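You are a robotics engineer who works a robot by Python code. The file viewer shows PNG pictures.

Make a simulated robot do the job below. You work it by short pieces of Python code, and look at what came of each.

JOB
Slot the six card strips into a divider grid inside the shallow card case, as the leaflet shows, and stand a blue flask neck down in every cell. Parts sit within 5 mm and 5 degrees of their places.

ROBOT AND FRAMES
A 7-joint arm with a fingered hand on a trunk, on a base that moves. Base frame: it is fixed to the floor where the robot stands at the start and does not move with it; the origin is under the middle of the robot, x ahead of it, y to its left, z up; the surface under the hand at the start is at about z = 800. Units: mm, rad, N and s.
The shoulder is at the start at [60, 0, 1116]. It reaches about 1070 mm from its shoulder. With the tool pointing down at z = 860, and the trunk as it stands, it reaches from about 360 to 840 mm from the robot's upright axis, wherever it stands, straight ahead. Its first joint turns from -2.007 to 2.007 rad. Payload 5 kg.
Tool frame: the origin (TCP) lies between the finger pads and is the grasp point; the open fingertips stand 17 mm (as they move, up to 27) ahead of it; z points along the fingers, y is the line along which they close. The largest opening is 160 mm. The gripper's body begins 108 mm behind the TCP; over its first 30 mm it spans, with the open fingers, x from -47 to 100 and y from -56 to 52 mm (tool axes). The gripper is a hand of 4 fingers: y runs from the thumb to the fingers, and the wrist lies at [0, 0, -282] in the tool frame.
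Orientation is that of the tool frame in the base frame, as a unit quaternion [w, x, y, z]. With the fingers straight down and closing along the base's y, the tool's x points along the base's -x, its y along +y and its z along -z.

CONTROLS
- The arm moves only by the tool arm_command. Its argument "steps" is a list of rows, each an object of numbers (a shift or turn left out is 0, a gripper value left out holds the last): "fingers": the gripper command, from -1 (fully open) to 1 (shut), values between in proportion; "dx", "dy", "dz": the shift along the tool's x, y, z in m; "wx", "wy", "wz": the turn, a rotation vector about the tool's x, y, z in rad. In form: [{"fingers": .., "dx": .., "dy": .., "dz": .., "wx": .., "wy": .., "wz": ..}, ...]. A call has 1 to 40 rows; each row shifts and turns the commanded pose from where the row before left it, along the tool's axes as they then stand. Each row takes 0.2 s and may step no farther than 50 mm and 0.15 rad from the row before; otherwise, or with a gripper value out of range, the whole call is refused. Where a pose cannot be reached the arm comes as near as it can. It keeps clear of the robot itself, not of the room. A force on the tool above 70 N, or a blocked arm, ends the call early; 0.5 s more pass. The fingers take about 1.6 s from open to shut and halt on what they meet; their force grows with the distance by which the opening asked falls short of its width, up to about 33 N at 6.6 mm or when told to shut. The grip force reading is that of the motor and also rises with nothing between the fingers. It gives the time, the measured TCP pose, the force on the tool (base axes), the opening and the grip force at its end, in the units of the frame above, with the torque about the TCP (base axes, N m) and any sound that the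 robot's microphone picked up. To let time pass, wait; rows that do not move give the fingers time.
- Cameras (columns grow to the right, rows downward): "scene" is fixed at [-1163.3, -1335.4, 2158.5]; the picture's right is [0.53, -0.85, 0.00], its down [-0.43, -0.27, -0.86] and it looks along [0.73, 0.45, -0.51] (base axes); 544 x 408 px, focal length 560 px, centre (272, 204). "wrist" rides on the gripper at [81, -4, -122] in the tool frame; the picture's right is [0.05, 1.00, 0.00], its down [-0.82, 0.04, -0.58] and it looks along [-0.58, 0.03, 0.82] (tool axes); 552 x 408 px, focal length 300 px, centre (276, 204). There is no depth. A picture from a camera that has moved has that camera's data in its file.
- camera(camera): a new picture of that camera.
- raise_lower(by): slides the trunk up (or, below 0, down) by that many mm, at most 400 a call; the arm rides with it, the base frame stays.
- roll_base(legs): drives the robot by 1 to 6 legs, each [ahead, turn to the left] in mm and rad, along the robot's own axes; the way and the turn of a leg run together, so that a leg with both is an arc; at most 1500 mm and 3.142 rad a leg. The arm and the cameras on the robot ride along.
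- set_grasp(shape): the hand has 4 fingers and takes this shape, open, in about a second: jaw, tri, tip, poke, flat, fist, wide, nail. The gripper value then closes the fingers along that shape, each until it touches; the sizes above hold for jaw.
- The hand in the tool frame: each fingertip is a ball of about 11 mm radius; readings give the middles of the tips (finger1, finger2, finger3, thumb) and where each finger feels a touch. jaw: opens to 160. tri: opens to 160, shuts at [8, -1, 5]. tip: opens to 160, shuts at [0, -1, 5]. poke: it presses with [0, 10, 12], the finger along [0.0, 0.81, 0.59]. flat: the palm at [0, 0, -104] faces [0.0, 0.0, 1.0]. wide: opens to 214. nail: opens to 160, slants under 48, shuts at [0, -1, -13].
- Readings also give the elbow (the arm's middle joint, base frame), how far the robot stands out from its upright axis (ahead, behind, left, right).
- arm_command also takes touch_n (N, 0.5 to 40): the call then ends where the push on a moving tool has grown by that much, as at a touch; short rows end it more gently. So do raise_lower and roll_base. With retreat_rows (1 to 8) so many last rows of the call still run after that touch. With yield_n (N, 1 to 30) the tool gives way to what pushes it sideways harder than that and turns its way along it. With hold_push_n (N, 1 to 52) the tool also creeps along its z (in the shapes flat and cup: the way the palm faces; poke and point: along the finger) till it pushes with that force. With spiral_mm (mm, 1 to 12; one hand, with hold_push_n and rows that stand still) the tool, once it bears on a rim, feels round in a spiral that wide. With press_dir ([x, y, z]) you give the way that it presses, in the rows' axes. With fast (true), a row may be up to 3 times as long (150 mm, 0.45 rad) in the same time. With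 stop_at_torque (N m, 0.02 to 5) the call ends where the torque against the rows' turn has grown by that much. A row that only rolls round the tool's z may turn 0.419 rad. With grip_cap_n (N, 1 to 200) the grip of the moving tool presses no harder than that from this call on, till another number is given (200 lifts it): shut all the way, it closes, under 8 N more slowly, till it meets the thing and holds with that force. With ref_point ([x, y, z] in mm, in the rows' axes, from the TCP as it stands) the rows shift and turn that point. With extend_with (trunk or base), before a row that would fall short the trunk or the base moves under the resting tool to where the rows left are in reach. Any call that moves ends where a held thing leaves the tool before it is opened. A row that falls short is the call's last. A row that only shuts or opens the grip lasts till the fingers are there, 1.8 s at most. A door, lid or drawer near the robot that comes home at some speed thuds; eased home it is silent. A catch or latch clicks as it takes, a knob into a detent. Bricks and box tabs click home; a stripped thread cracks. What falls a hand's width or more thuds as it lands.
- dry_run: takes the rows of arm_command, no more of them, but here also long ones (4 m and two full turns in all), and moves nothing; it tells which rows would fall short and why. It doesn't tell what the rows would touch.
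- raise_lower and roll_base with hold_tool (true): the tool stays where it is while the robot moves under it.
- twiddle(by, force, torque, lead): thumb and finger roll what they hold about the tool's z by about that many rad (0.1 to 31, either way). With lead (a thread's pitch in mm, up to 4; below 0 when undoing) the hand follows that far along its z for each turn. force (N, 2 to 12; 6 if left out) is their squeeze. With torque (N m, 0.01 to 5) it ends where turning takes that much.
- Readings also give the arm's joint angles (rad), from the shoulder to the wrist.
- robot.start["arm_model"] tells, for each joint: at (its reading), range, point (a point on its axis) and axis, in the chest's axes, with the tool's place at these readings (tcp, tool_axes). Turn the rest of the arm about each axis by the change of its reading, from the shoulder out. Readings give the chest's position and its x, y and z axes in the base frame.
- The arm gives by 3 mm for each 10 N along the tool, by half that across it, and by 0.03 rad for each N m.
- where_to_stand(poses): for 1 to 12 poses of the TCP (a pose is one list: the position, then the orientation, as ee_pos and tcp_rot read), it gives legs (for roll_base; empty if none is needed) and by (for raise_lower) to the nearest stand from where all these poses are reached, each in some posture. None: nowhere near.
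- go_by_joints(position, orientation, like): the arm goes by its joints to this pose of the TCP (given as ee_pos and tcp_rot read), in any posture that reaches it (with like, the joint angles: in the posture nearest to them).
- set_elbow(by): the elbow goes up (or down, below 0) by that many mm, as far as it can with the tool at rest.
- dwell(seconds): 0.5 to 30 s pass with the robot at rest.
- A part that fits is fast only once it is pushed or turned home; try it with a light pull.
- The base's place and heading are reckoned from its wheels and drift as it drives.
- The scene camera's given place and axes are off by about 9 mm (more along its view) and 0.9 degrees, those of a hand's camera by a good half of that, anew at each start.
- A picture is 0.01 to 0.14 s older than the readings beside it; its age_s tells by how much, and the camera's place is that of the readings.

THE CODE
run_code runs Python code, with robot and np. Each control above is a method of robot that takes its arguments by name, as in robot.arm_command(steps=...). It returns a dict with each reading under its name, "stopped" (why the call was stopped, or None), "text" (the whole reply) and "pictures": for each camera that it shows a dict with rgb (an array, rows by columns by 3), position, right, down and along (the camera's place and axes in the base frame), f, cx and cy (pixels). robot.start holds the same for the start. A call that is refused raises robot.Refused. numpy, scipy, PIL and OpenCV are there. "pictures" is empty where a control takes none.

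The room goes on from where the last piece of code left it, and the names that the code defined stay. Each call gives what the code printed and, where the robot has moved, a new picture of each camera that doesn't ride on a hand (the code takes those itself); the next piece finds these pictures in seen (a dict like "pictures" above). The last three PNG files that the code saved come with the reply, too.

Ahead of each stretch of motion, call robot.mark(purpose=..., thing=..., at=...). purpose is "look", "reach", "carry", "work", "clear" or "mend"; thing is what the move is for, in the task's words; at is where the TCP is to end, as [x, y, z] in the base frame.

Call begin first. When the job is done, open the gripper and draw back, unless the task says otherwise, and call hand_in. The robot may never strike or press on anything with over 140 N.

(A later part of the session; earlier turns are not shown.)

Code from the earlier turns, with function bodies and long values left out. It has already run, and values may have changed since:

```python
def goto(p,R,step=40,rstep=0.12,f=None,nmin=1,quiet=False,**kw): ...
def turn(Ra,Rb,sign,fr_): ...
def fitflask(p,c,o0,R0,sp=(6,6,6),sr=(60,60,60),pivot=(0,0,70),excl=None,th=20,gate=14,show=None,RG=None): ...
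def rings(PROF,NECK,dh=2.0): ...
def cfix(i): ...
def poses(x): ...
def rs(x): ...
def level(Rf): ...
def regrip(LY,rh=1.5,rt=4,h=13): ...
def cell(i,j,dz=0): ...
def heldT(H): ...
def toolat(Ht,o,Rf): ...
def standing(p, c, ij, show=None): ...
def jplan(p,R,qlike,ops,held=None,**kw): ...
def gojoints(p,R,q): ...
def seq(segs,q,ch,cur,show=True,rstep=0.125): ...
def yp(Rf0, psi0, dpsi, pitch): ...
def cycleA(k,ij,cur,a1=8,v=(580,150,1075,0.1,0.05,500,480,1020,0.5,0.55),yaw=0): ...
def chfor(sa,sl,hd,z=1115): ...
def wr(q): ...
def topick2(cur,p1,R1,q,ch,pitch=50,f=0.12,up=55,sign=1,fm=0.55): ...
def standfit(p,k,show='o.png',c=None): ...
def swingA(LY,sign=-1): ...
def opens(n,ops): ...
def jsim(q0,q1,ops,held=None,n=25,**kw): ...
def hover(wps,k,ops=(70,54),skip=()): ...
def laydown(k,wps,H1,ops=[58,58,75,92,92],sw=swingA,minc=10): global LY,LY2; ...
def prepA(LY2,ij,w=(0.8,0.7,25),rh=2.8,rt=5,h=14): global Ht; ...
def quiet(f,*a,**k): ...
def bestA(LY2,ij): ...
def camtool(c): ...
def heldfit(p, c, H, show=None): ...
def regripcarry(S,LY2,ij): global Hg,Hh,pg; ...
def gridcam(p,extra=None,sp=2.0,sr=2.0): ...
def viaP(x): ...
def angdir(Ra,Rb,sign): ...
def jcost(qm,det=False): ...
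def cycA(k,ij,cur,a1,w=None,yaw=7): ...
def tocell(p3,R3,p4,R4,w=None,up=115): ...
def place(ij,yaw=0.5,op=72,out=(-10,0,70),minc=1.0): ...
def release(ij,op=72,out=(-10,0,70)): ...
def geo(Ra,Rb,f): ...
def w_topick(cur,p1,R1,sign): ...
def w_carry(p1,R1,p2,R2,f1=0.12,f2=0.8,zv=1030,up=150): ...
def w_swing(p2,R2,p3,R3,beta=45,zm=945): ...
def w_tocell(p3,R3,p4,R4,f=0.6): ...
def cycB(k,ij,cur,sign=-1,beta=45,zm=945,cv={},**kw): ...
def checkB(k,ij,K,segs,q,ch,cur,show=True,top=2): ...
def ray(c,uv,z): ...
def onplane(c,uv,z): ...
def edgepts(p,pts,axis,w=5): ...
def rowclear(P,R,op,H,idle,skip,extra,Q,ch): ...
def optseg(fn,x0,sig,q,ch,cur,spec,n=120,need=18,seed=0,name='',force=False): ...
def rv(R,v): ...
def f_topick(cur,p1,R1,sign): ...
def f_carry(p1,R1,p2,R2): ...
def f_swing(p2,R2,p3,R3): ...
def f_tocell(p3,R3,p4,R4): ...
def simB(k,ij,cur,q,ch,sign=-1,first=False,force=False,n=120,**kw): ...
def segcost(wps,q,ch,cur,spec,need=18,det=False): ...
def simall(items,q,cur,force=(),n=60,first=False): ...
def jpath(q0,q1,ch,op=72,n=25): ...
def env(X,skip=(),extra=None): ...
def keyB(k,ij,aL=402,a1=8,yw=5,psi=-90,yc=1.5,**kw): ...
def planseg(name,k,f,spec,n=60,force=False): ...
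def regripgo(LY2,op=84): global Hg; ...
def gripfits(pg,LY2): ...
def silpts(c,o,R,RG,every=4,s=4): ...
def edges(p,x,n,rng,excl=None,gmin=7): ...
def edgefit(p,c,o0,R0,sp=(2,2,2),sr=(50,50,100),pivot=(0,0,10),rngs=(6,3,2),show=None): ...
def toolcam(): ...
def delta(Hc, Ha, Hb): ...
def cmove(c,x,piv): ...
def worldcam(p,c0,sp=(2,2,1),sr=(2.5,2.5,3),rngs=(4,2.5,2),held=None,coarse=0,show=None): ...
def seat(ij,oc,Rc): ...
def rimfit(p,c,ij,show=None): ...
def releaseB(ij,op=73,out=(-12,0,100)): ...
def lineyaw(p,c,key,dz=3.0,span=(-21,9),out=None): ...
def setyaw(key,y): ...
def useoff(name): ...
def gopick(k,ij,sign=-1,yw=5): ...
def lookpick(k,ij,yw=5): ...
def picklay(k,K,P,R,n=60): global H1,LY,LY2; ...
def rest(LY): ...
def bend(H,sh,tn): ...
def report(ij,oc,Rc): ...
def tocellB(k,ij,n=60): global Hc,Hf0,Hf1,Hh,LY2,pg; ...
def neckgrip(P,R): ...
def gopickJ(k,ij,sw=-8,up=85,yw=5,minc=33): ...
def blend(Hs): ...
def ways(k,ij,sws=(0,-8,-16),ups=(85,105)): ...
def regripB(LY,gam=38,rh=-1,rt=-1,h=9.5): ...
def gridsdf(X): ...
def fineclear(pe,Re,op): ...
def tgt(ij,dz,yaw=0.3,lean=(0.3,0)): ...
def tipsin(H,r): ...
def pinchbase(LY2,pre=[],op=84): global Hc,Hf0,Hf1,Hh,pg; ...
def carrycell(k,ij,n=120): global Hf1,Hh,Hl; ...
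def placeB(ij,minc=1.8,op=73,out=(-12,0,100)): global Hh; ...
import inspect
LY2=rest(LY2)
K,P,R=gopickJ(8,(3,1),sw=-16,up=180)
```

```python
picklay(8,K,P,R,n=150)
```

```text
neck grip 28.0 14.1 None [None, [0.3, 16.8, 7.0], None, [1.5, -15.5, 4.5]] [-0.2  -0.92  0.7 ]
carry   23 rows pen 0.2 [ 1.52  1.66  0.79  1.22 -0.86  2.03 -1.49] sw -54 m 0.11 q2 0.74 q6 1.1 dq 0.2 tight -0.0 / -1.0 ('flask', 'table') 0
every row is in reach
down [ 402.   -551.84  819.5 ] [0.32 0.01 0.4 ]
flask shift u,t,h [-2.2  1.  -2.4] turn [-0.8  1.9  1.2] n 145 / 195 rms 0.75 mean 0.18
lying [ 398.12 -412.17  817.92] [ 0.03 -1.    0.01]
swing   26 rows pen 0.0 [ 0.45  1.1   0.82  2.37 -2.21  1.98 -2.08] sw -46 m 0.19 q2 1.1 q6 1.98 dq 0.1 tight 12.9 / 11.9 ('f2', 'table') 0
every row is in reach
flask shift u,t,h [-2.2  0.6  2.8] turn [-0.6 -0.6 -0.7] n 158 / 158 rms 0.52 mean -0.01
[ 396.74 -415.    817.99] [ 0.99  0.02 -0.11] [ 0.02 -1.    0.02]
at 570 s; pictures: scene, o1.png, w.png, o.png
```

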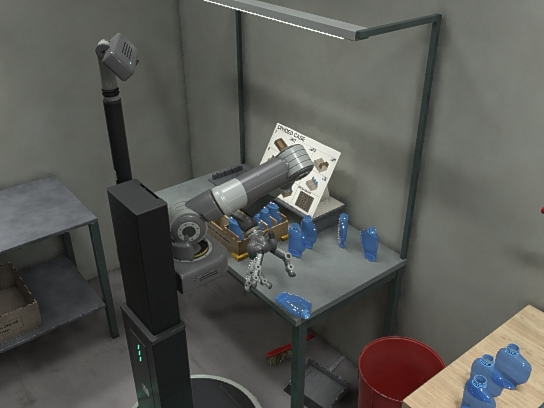

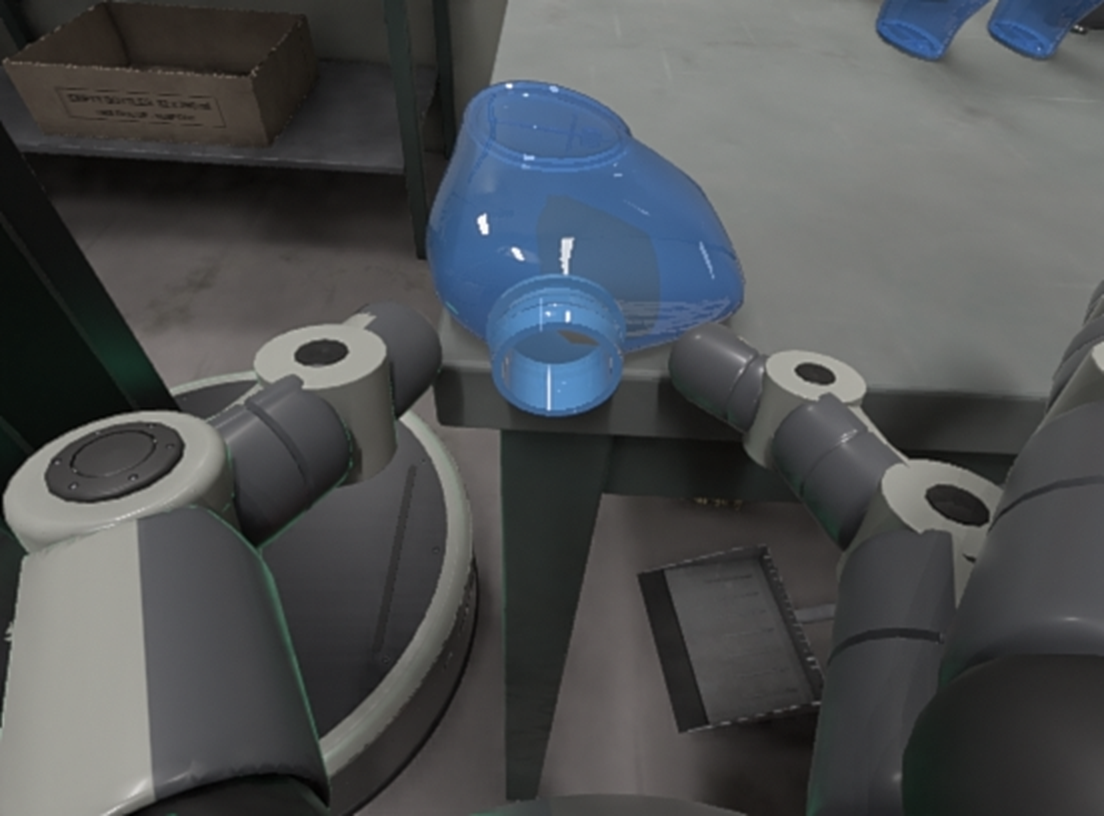

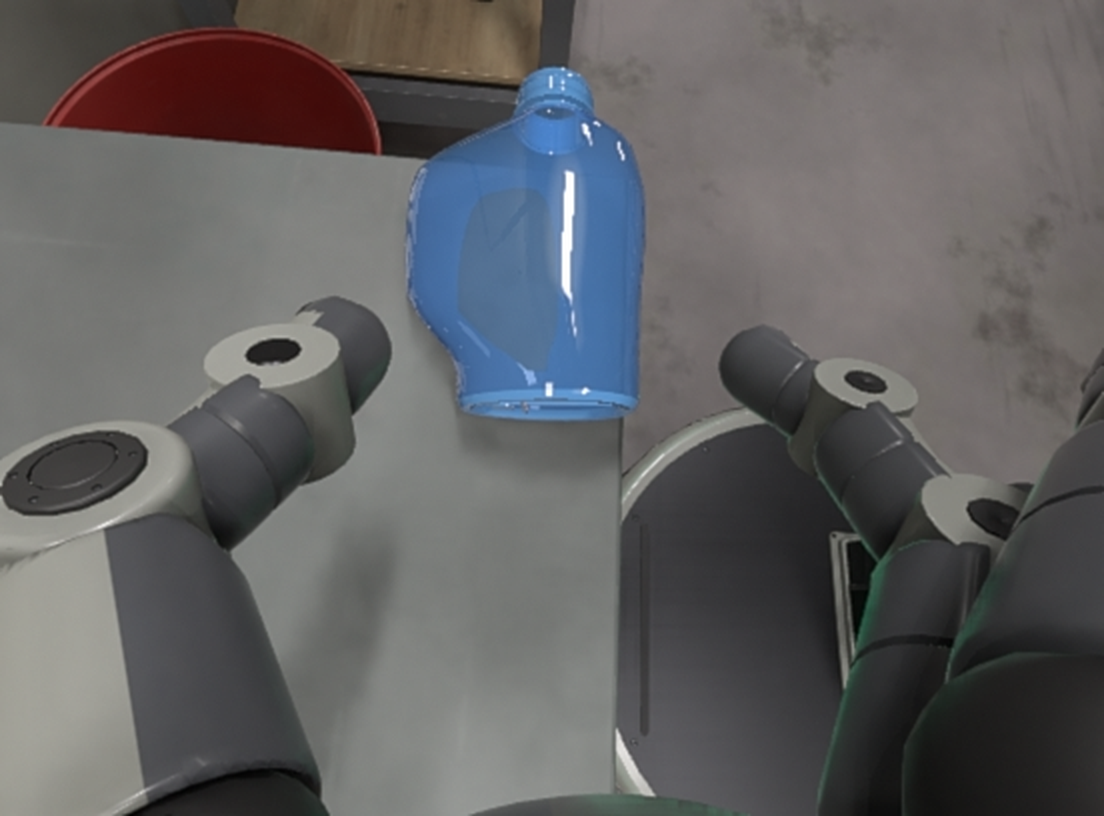

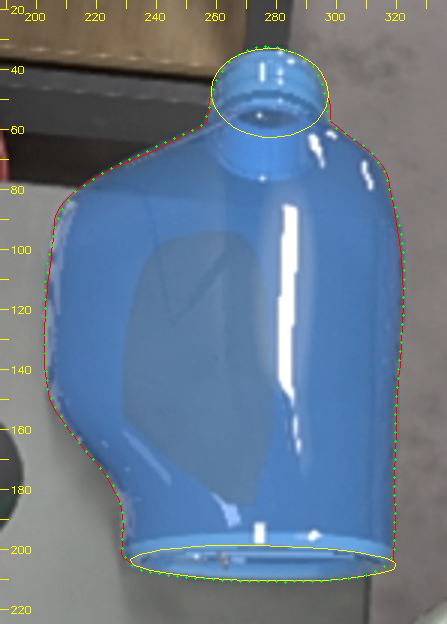

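```python
LY2=rest(LY2); print(LY2[0]); pinchbase(LY2)
```

```text
[ 230.87 -525.67  816.7 ]
4 rows; every row is in reach | q [ 0.41  1.26  0.68  2.28 -2.33  1.93 -1.99] margin 0.21 [(6.5, 'th', 'table', 3), (7.6, 'th', 'ly', 3), (9.1, 'f2', 'ly', 3), (20.3, 'f2', 'table', 3)]
touch None [ 0.2  -0.25 -0.2 ] [1.43 1.41 0.91]
61.0 11.8 [None, [1.3, 33.1, 5.0], None, [-0.7, -34.5, 8.0]] [ 1.27 -0.28 -0.2 ]
flask shift u,t,h [ 0.4  0.  -0.5] turn [-0.  -1.  -0.3] n 149 / 149 rms 0.77 mean 0.07
edge shift u,t,h [ 0.1 -0.6  0.2] turn [-1.1  0.1 -1.4] n 111 rms 0.56 mean 0.04
tips [[42.6, 6.6, 8.7], [-39.6, -3.3, 10.0]]
lifted 60.4 11.7 [None, [2.2, 32.9, 6.7], None, [-0.3, -34.0, 8.0]] None
edge shift u,t,h [-0.1 -0.1  0.4] turn [1.6 0.1 0.2] n 114 rms 0.55 mean 0.05
tips [[42.7, 6.5, 8.2], [-39.5, -3.1, 9.6]]
at 574 s; pictures: scene, w.png, o.png
```

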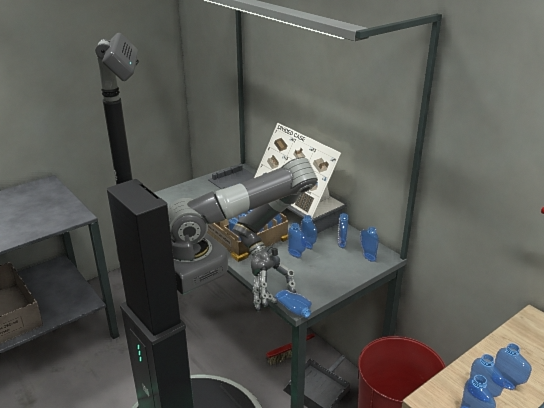

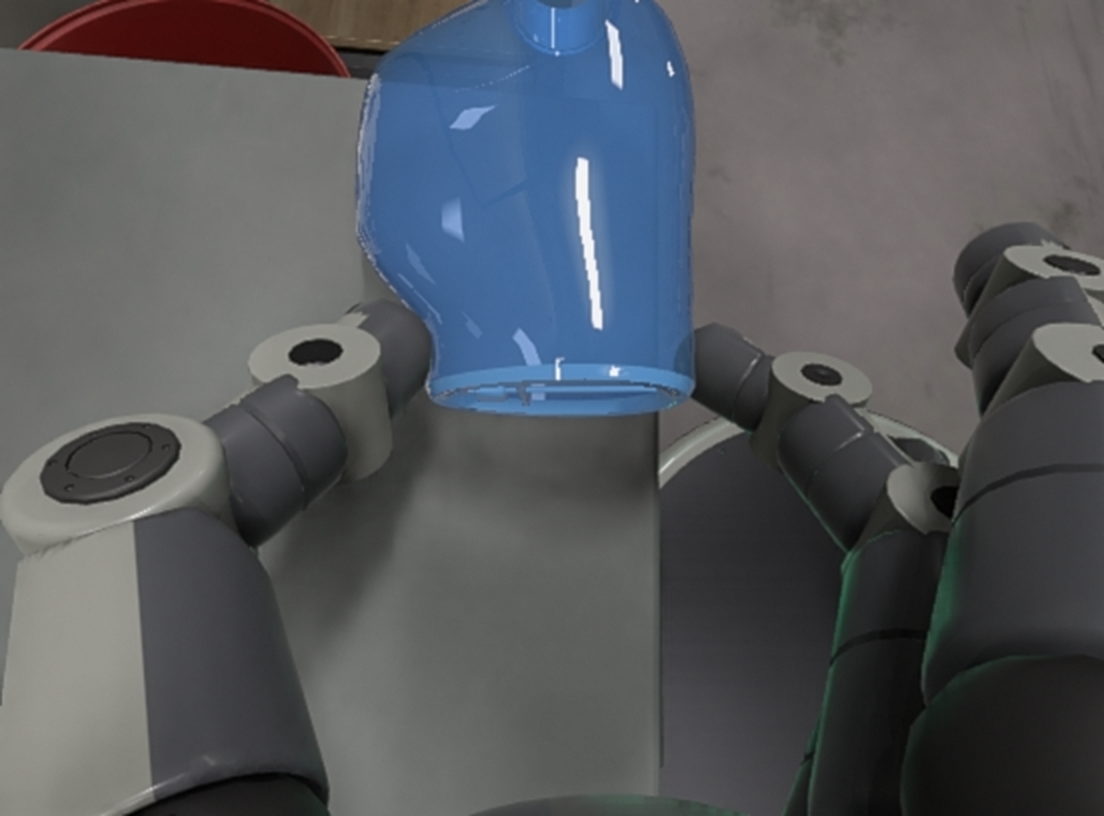

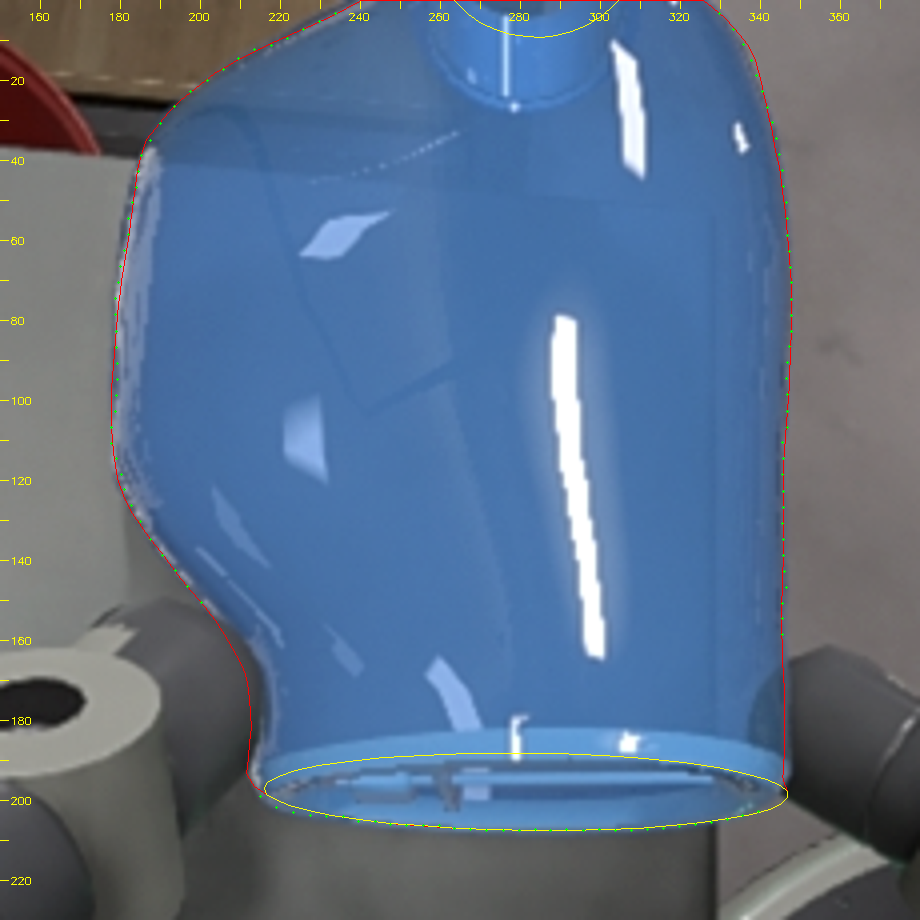

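```python
carrycell(8,(3,1))
```

```text
roll of earlier grips against this fit [-2.5 -1.7 -3.7 -3.4 -0.8 -1.3]
tocell  28 rows pen 0.0 [-0.02  0.99  1.37  2.04 -2.26  1.83  0.06] sw -56 m 0.21 q2 0.83 q6 1.79 dq 0.19 tight 5.1 / 4.1 ('flask', 'table') 0
every row is in reach
60.1 12.0 [None, [2.0, 32.0, 6.0], None, [-1.3, -33.9, 8.6]]
edge shift u,t,h [0.  0.1 0. ] turn [-0.7  0.6 -1.4] n 109 rms 0.65 mean 0.03
cam [ 3.  -0.3 -1.5] [0.9 2.9 0.4] {'g2': (3, 0.0), 'Lt2': (2, -0.0), 'Lwt2': (1, 0.3), 'cL': (4, -0.1)} {'c00': (37, -0.5, 0.4), 'c01': (34, -0.5, 0.5), 'c02': (25, -0.4, 0.4), 'c12': (33, -0.4, 0.7), 'c11': (39, -0.6, 0.5), 'c10': (44, -0.4, 0.6), 'c22': (37, -0.1, 0.6), 'c32': (37, -0.6, 0.6), 'c21': (43, -0.6, 0.5)}
tool by picture - est [ 2.8 -0.2 -1.9]
base [  2.7  -0.5 115.9] neck [  0.9  -0.5 115.9] turn [-0.7  0.   0.7]
at 580 s; pictures: scene, w.png, o1.png, o.png
```

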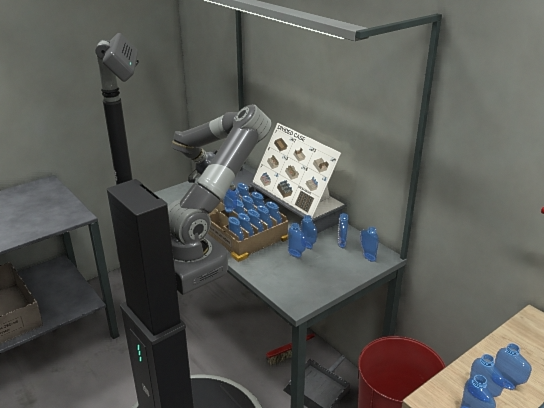

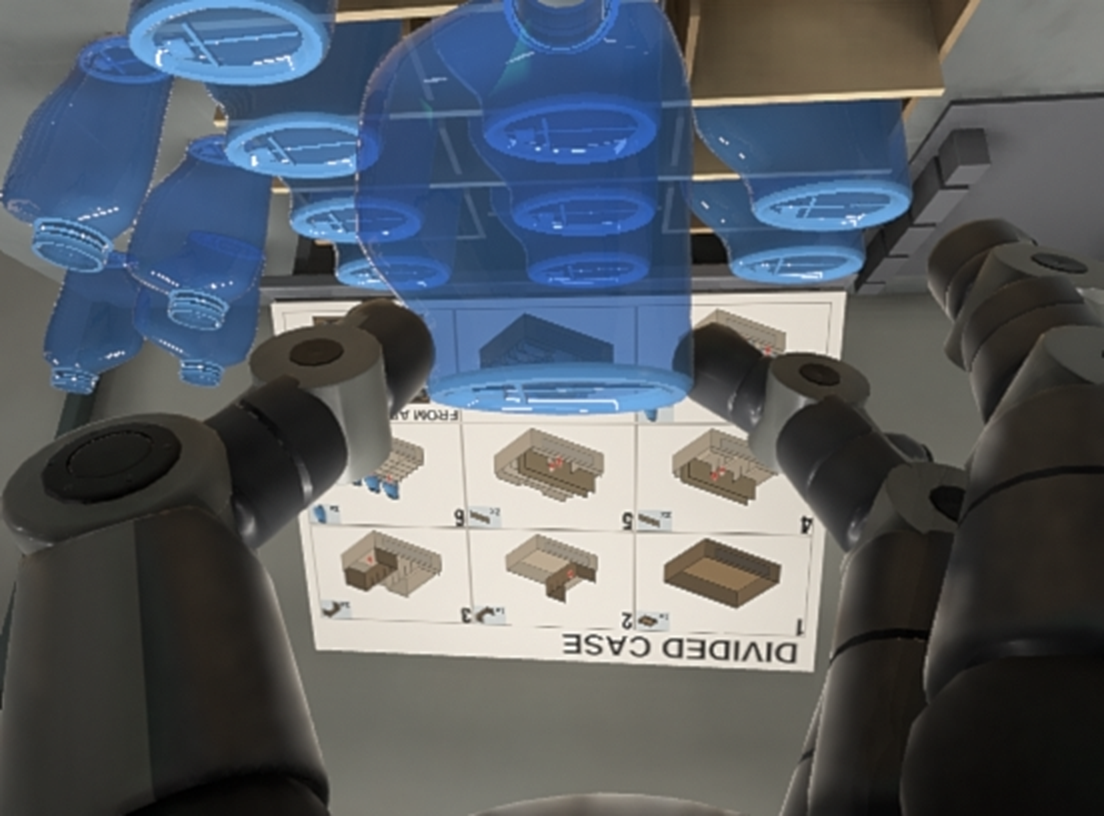

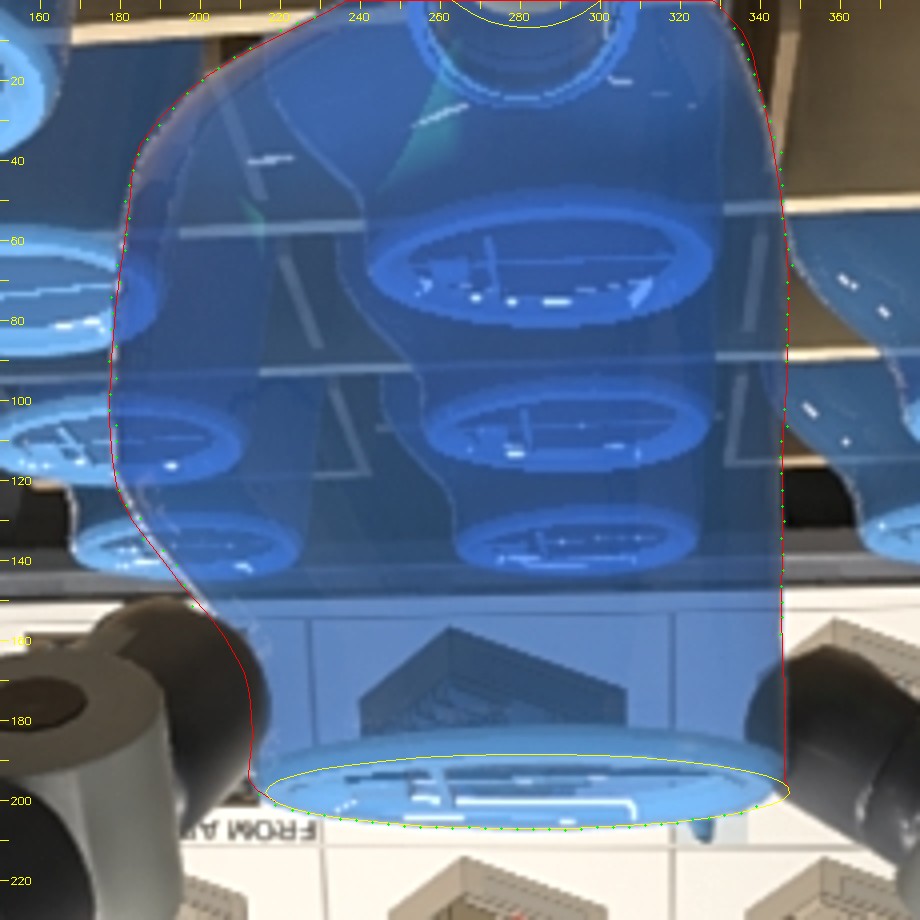

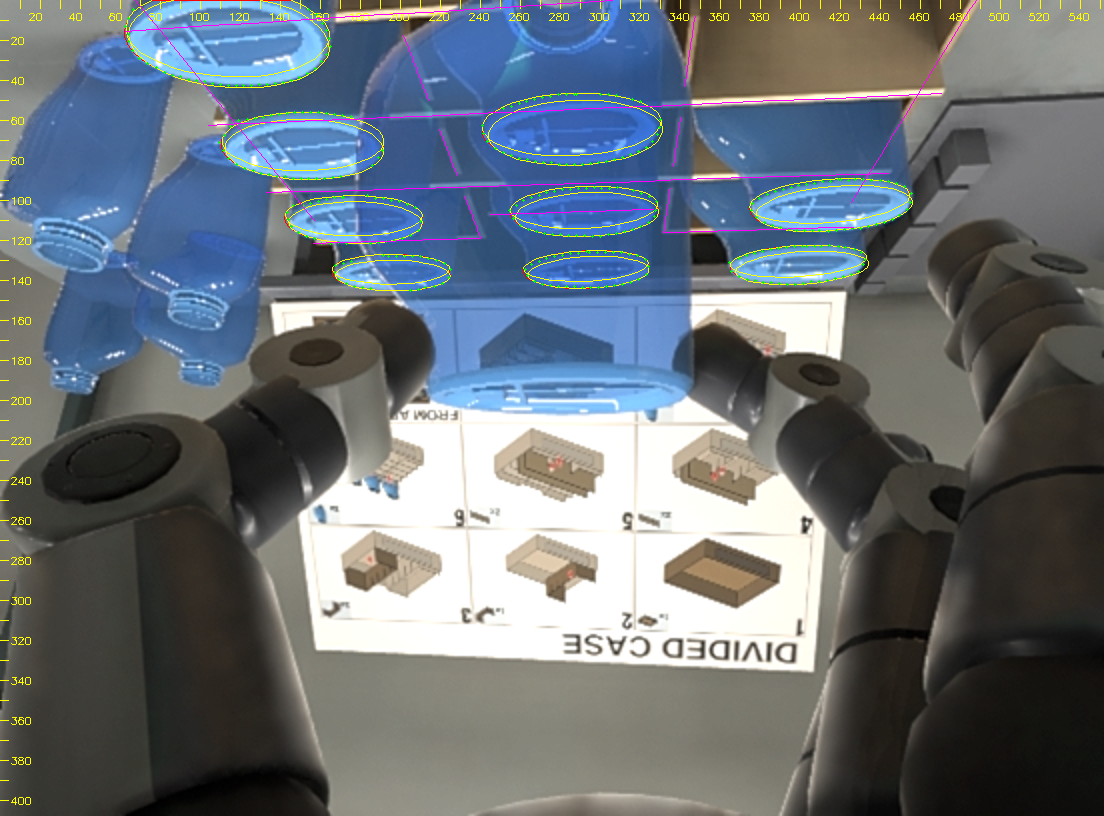

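```python
placeB((3,1))
```

```text
neck by references - by own grip [[-0.1, -0.3, 0.0], [0.2, -0.4, 0.1], [-0.3, -0.5, 0.1], [-0.7, -0.6, 0.2], [-0.2, -0.6, 0.2], [-1.7, -1.7, 0.1]]
roll of earlier grips against this fit [-1.  -0.3 -2.2 -1.9  0.6  0.2]
every row is in reach [(5.9, 'f1', 'grid'), (12.5, 'th', 'c42'), (12.8, 'th', 'c32'), (18.6, 'f2', 'grid')]
force [ 0.04 -0.41 -0.1 ]
cam [-0.4  0.2  0.9] [ 1.3  0.3 -1.3] {'g2': (9, 0.3), 'g3': (21, -0.1), 'Lt2': (2, -0.1), 'Lt3': (3, 0.1), 'Lt4': (5, 0.1), 'Rt0': (7, -0.1), 'Rt1': (3, 0.3), 'Rt2': (1, 0.6), 'Rwt2': (3, -0.1)} {'c01': (36, 0.2, 1.2), 'c02': (14, 0.5, 0.7), 'c11': (39, 0.6, 0.8), 'c32': (13, 0.3, 0.9), 'c42': (20, 0.8, 1.0), 'c21': (25, 0.5, 0.7)}
base [-1.9 -0.4  8.5] neck [-1.6  0.7  8.5] turn [ 0.1 -0.4 -0.2]
t 583.9 tb [502.76  63.38 937.2 ] err [ 0.24 -1.16  3.49] [ 0.04 -2.91  0.16] F [ 0.13 -0.06  1.7 ] M [0.04, -0.04, 0.01] open 59.9 grip 11.7 stop stopped in row 5: the force on the tool changed by as much as was asked; the commanded pos
    {'touch': [None, [1.5, 31.9, 5.4], None, [-1.7, -33.8, 7.9]], 'joint angles': [-0.166, 1.082, 1.077, 2.056, -2.356, 1.653, 0.346]}
touch at -1.0 [ 0.13 -0.06  1.7 ] [None, [1.5, 31.9, 5.4], None, [-1.7, -33.8, 7.9]]
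open 72.4 None
t 587.6 tb [ 490.69   63.74 1035.9 ] err [-0.07  0.27 -1.3 ] [0. 0. 0.] F [-0.84  0.55  0.2 ] M [0.02, -0.02, 0.05] open 72.4 grip 0.0 stop 
    {'joint angles': [-0.082, 0.913, 1.253, 2.082, -2.18, 1.696, 0.211]}
cam [ 2.1  0.6 -0.2] [-0.8  3.1 -2.2] {'g0': (2, 0.5), 'g1': (2, 0.2), 'g2': (11, 0.0), 'Lt0': (2, 0.3), 'Lt1': (2, 0.2), 'Lt2': (3, 0.3), 'Lt3': (1, 0.3), 'Lwt2': (1, -0.1), 'Rt1': (2, 0.4), 'Rt2': (3, 0.5), 'Rt3': (2, 0.3), 'Rt4': (2, 0.3), 'Rwt': (1, -0.2), 'cL': (4, 0.1)} {'c00': (36, -0.3, 0.7), 'c01': (33, -0.4, 0.9), 'c02': (21, -0.4, 0.8), 'c12': (36, -0.4, 1.0), 'c11': (39, -0.4, 0.8), 'c10': (43, -0.5, 0.9), 'c22': (43, -0.4, 0.8), 'c32': (55, -0.2, 0.7), 'c42': (29, -0.6, 0.7), 'c21': (48, 0.1, 0.7)}
cell (3, 1) off x,y,yaw [ 1.4 -0.6  0.9] n 78 rms 0.58
yaw by mould line (-0.8, 23)
at 588 s; pictures: scene, o1.png, w.png, o.png
```

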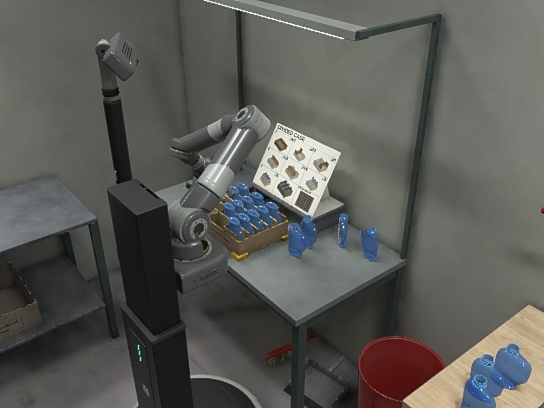

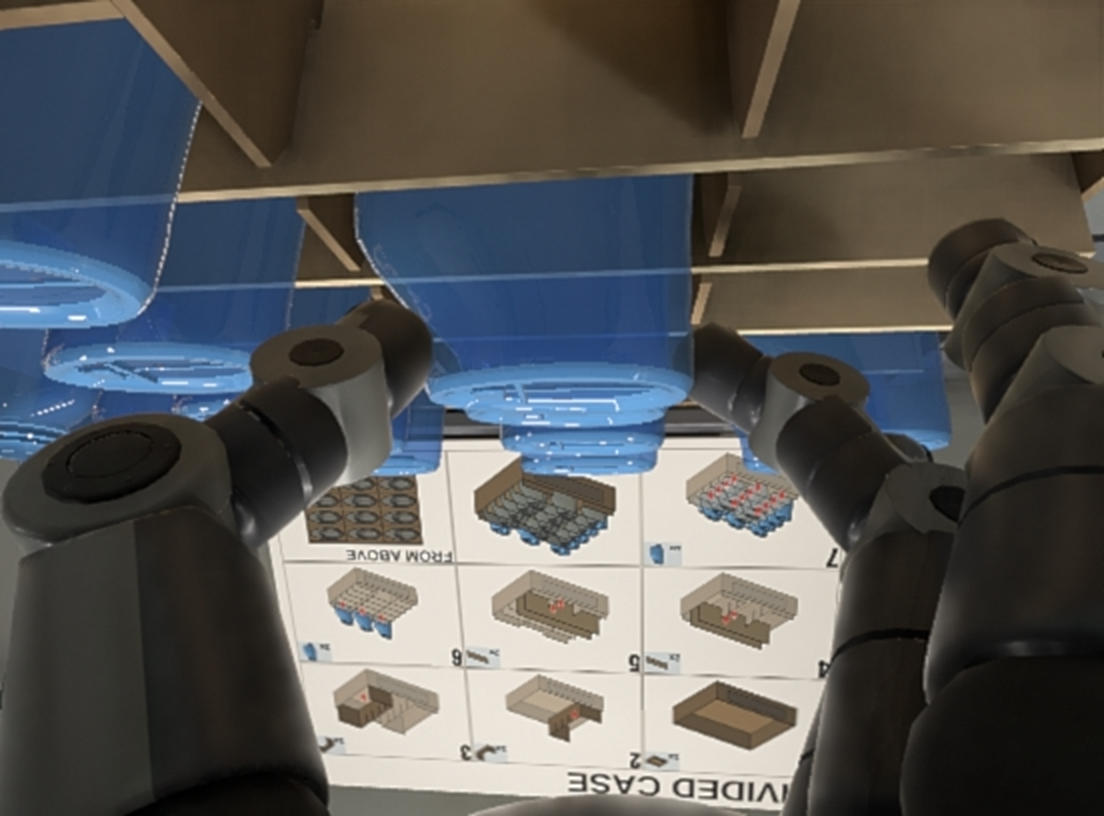

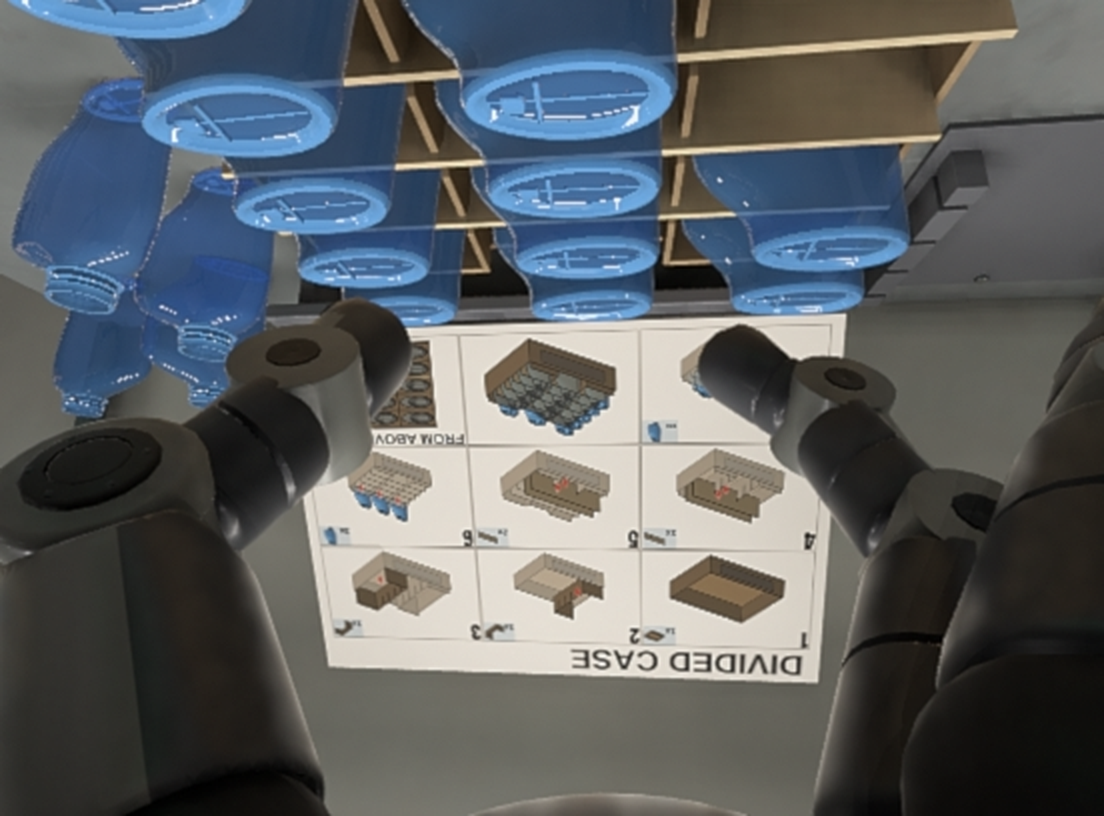

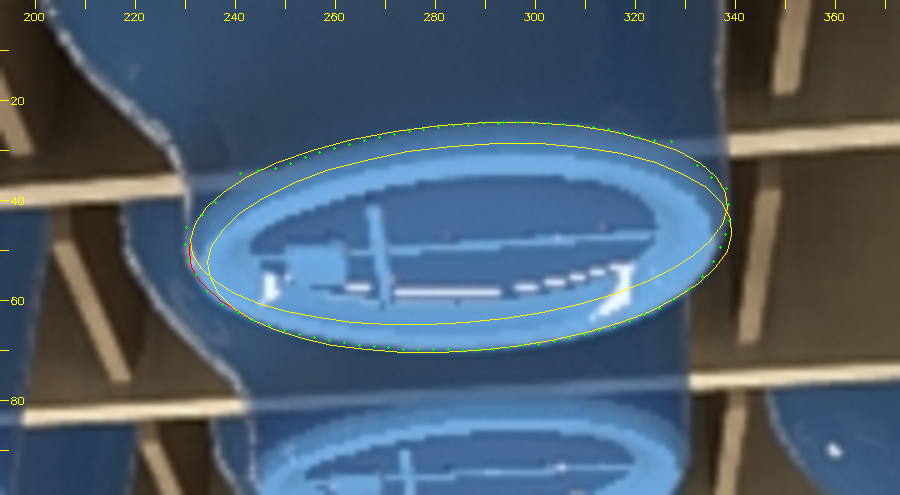

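```python
ways(4,(4,1),sws=(-8,-16,-22),ups=(85,115,150,180))
```

```text
swivel -49
[(58.2, 'f2', 5, 0), (63.0, 'th', 5, 0), (64.9, 'f1', 5, 0)]
85 -8 [-0.01  0.66  0.23  1.55 -0.54  1.37  1.26] (74, 49, 1036, 16, ('f1', 'c02'), np.float64(1.64))
85 -16 [ 0.14  0.7   0.44  1.55 -0.69  1.39  1.36] (55, 39, 1036, 32, ('f2', 'c12'), np.float64(1.49))
85 -22 [ 0.24  0.73  0.59  1.55 -0.8   1.43  1.42] (43, 32, 1036, 39, ('f2', 'c12'), np.float64(1.38))
115 -8 [ 0.    0.63  0.24  1.53 -0.56  1.44  1.23] (75, 48, 1054, 29, ('f1', 'c02'), np.float64(1.62))
115 -16 [ 0.15  0.66  0.46  1.53 -0.7   1.47  1.32] (57, 37, 1054, 43, ('f2', 'c12'), np.float64(1.48))
115 -22 [ 0.25  0.7   0.61  1.53 -0.81  1.5   1.38] (45, 30, 1054, 50, ('th', 'c32'), np.float64(1.37))
150 -8 [ 0.01  0.59  0.25  1.5  -0.58  1.53  1.2 ] (77, 35, 1089, 41, ('f1', 'c11'), np.float64(1.6))
150 -16 [ 0.17  0.62  0.48  1.5  -0.72  1.55  1.28] (60, 24, 1089, 55, ('f2', 'c12'), np.float64(1.46))
150 -22 [ 0.27  0.66  0.64  1.5  -0.83  1.58  1.34] (48, 17, 1089, 60, ('th', 'c32'), np.float64(1.35))
180 -8 [ 0.01  0.56  0.25  1.46 -0.61  1.61  1.16] (80, 26, 1119, 50, ('f1', 'c11'), np.float64(1.57))
180 -16 [ 0.17  0.59  0.49  1.46 -0.75  1.63  1.24] (63, 16, 1119, 63, ('th', 'c32'), np.float64(1.43))
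180 -22 [ 0.28  0.63  0.65  1.46 -0.85  1.66  1.3 ] (52, 9, 1119, 68, ('th', 'c32'), np.float64(1.33))
at 588 s; pictures: none, as the robot has not moved
```

```python
K,P,R=gopickJ(4,(4,1),sw=-10,up=155)
```

```text
[ 0.05  0.59  0.31  1.49 -0.62  1.55  1.21] (73, 31, 1094, 47, ('f2', 'c22'), np.float64(1.56))
t 591.3 tb [ 632.18 -220.28 1091.7 ] err [ 0.92 -0.25 -1.99] [-0.58  1.36 -2.06] F [ 0.53 -0.87 -0.1 ] M [0.02, -0.02, -0.01] open 72.5 grip 0.1 stop 
    {'joint angles': [0.028, 0.586, 0.274, 1.491, -0.604, 1.546, 1.201]}
neck [ 628.51 -218.86  939.67] moved [-1.85  2.16  0.  ] score 92
flask shift u,t,h [-0.2 -0.1  0.1] turn [ 0.2 -0.  -0.2] n 64 / 430 rms 0.63 mean 0.05
yaw -83.8 was -83.55914311936547
7 rows; every row is in reach | q [ 0.01  0.79  0.26  1.58 -0.54  1.19  1.38] margin 0.91 [(8.7, 'f2', 4, 6), (10.3, 'th', 4, 6), (56.5, 'f1', 4, 6), (59.0, 'f2', 5, 6)]
at 591 s; pictures: scene, w.png, o.png
```

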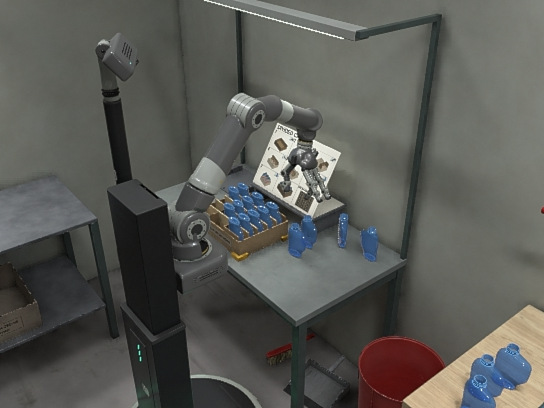

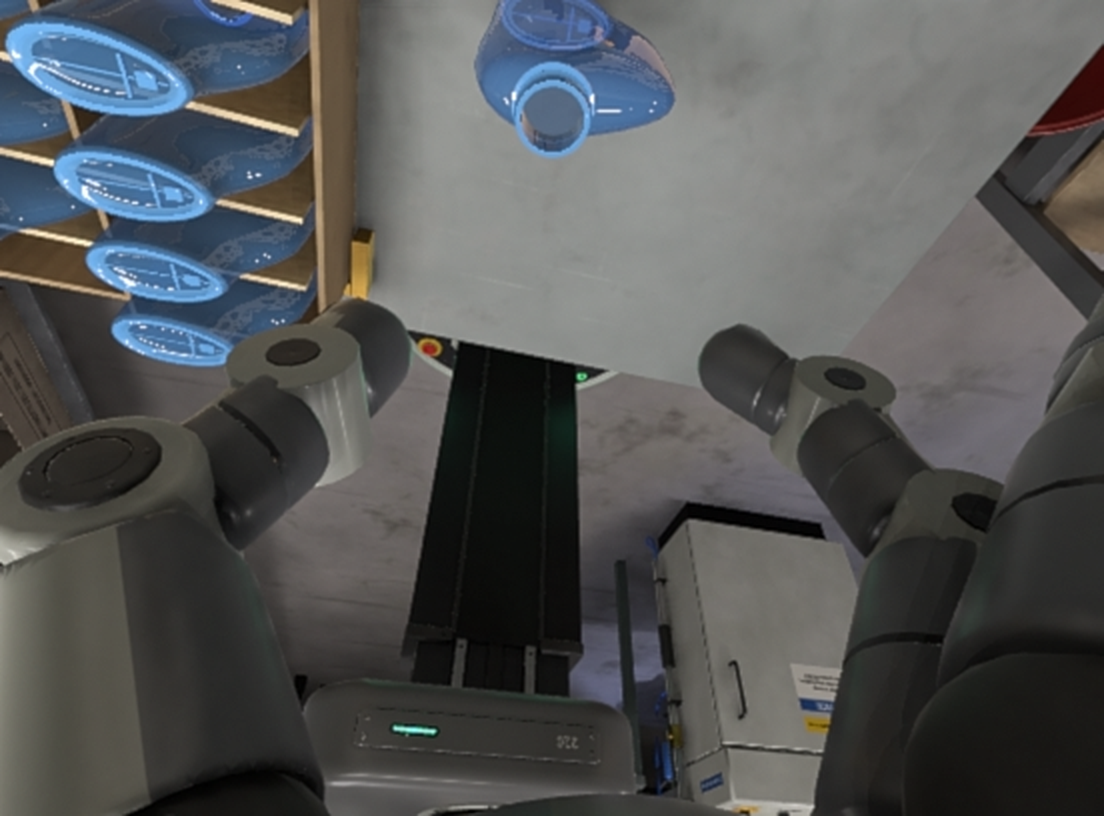

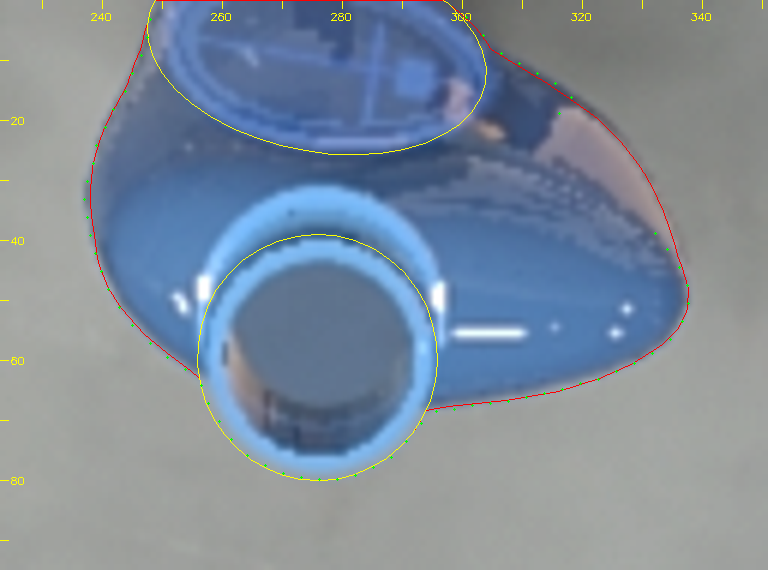

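```python
picklay(4,K,P,R,n=150)
```

```text
neck grip 29.5 14.4 None [None, [-1.1, 15.3, 6.2], None, [0.3, -17.1, 3.5]] [-0.67  0.08 -0.3 ]
carry   23 rows pen 0.0 [ 1.43  1.58  0.62  1.22 -0.68  2.02 -1.61] sw -41 m 0.3 q2 0.45 q6 0.96 dq 0.22 tight -0.0 / -1.0 ('flask', 'table') 0
every row is in reach
down [ 400.98 -554.88  820.8 ] [ 0.24  0.51 -0.2 ]
flask shift u,t,h [-2.   0.6 -0.6] turn [-1.1  1.7  0.5] n 144 / 171 rms 0.67 mean 0.07
lying [ 397.53 -414.81  816.97] [ 0.03 -1.    0.02]
swing   26 rows pen 0.0 [ 0.4   1.06  0.77  2.38 -2.14  1.88 -2.02] sw -41 m 0.19 q2 1.05 q6 1.88 dq 0.09 tight 14.2 / 13.2 ('f2', 'table') 0
every row is in reach
flask shift u,t,h [-1.5 -0.3  2.1] turn [-0.3 -0.5 -0.3] n 156 / 156 rms 0.51 mean -0.05
[ 396.71 -416.99  816.46] [ 0.99  0.02 -0.12] [ 0.02 -1.    0.02]
at 610 s; pictures: scene, o1.png, w.png, o.png
```

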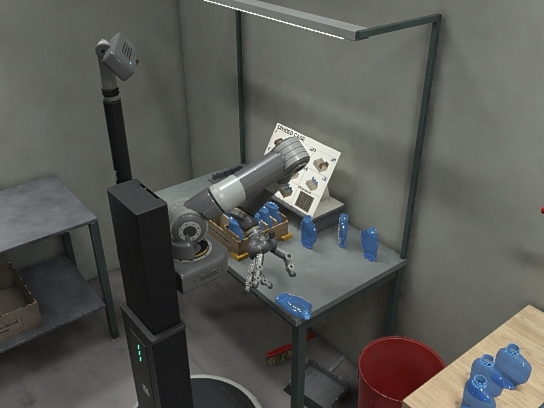

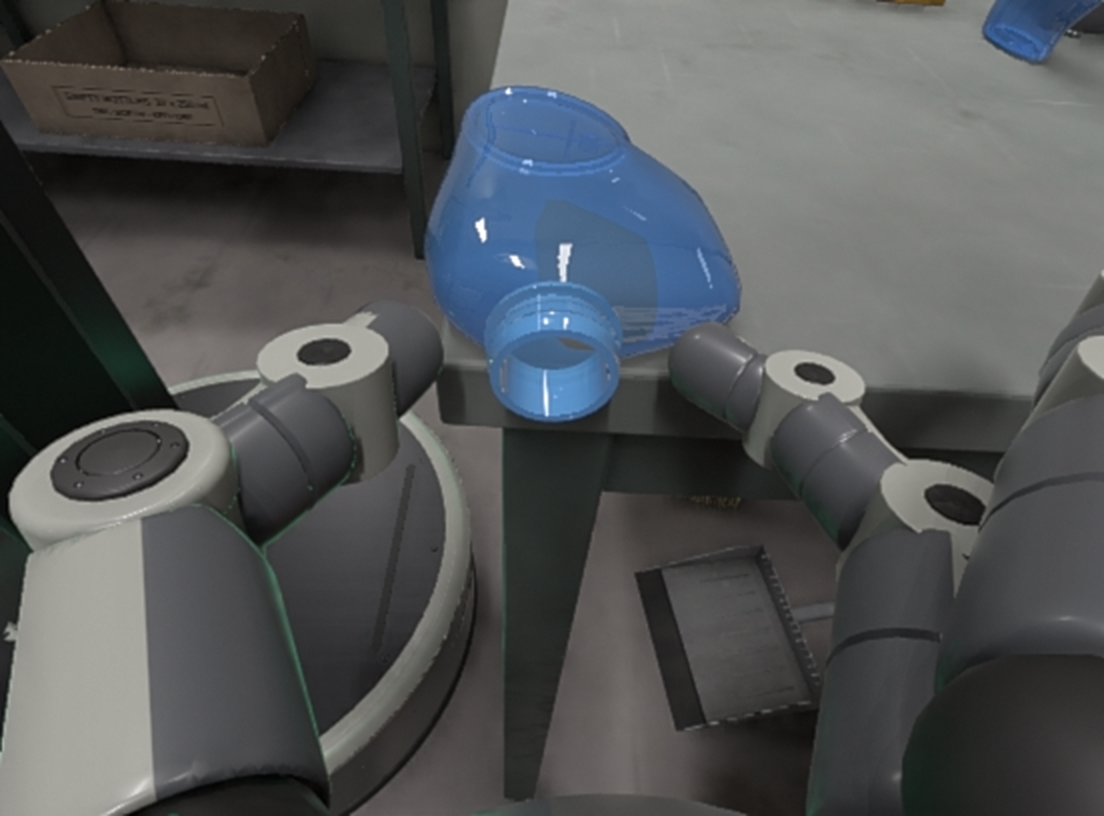

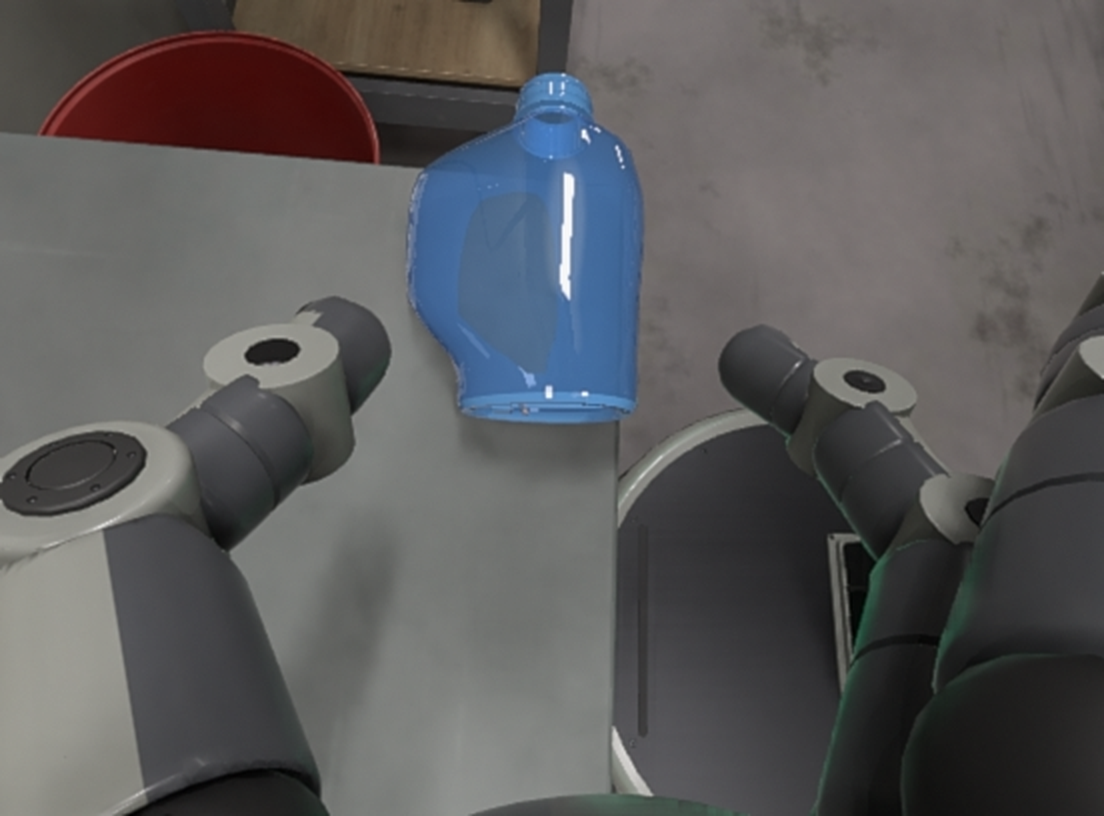

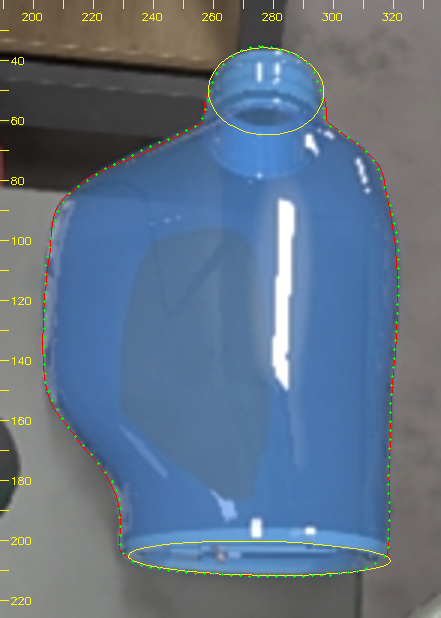

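```python
LY2=rest(LY2); pinchbase(LY2)
```

```text
4 rows; every row is in reach | q [ 0.37  1.22  0.63  2.29 -2.26  1.84 -1.94] margin 0.2 [(6.5, 'th', 'table', 3), (7.6, 'th', 'ly', 3), (9.1, 'f2', 'ly', 3), (20.4, 'f2', 'table', 3)]
touch None [-0.04  0.41 -0.2 ] [0.53 1.02 1.21]
61.4 12.0 [None, [2.3, 33.0, 6.2], None, [-1.8, -35.2, 7.8]] [-0.11 -0.57 -0.1 ]
flask shift u,t,h [ 1.  -0.   0.1] turn [ 0.  -1.2 -2. ] n 151 / 151 rms 0.72 mean -0.09
edge shift u,t,h [0.1 1.1 0.3] turn [ 0.9 -0.3  0.8] n 110 rms 0.5 mean 0.04
tips [[42.9, 8.7, 8.4], [-40.2, -3.7, 10.1]]
lifted 60.7 12.2 [None, [1.8, 32.4, 4.6], None, [-1.7, -33.6, 8.0]] None
edge shift u,t,h [ 0.1 -0.9  0.4] turn [ 1.1 -0.2 -1. ] n 112 rms 0.51 mean -0.02
tips [[41.5, 9.9, 7.7], [-40.3, -3.5, 9.9]]
at 614 s; pictures: scene, w.png, o.png
```

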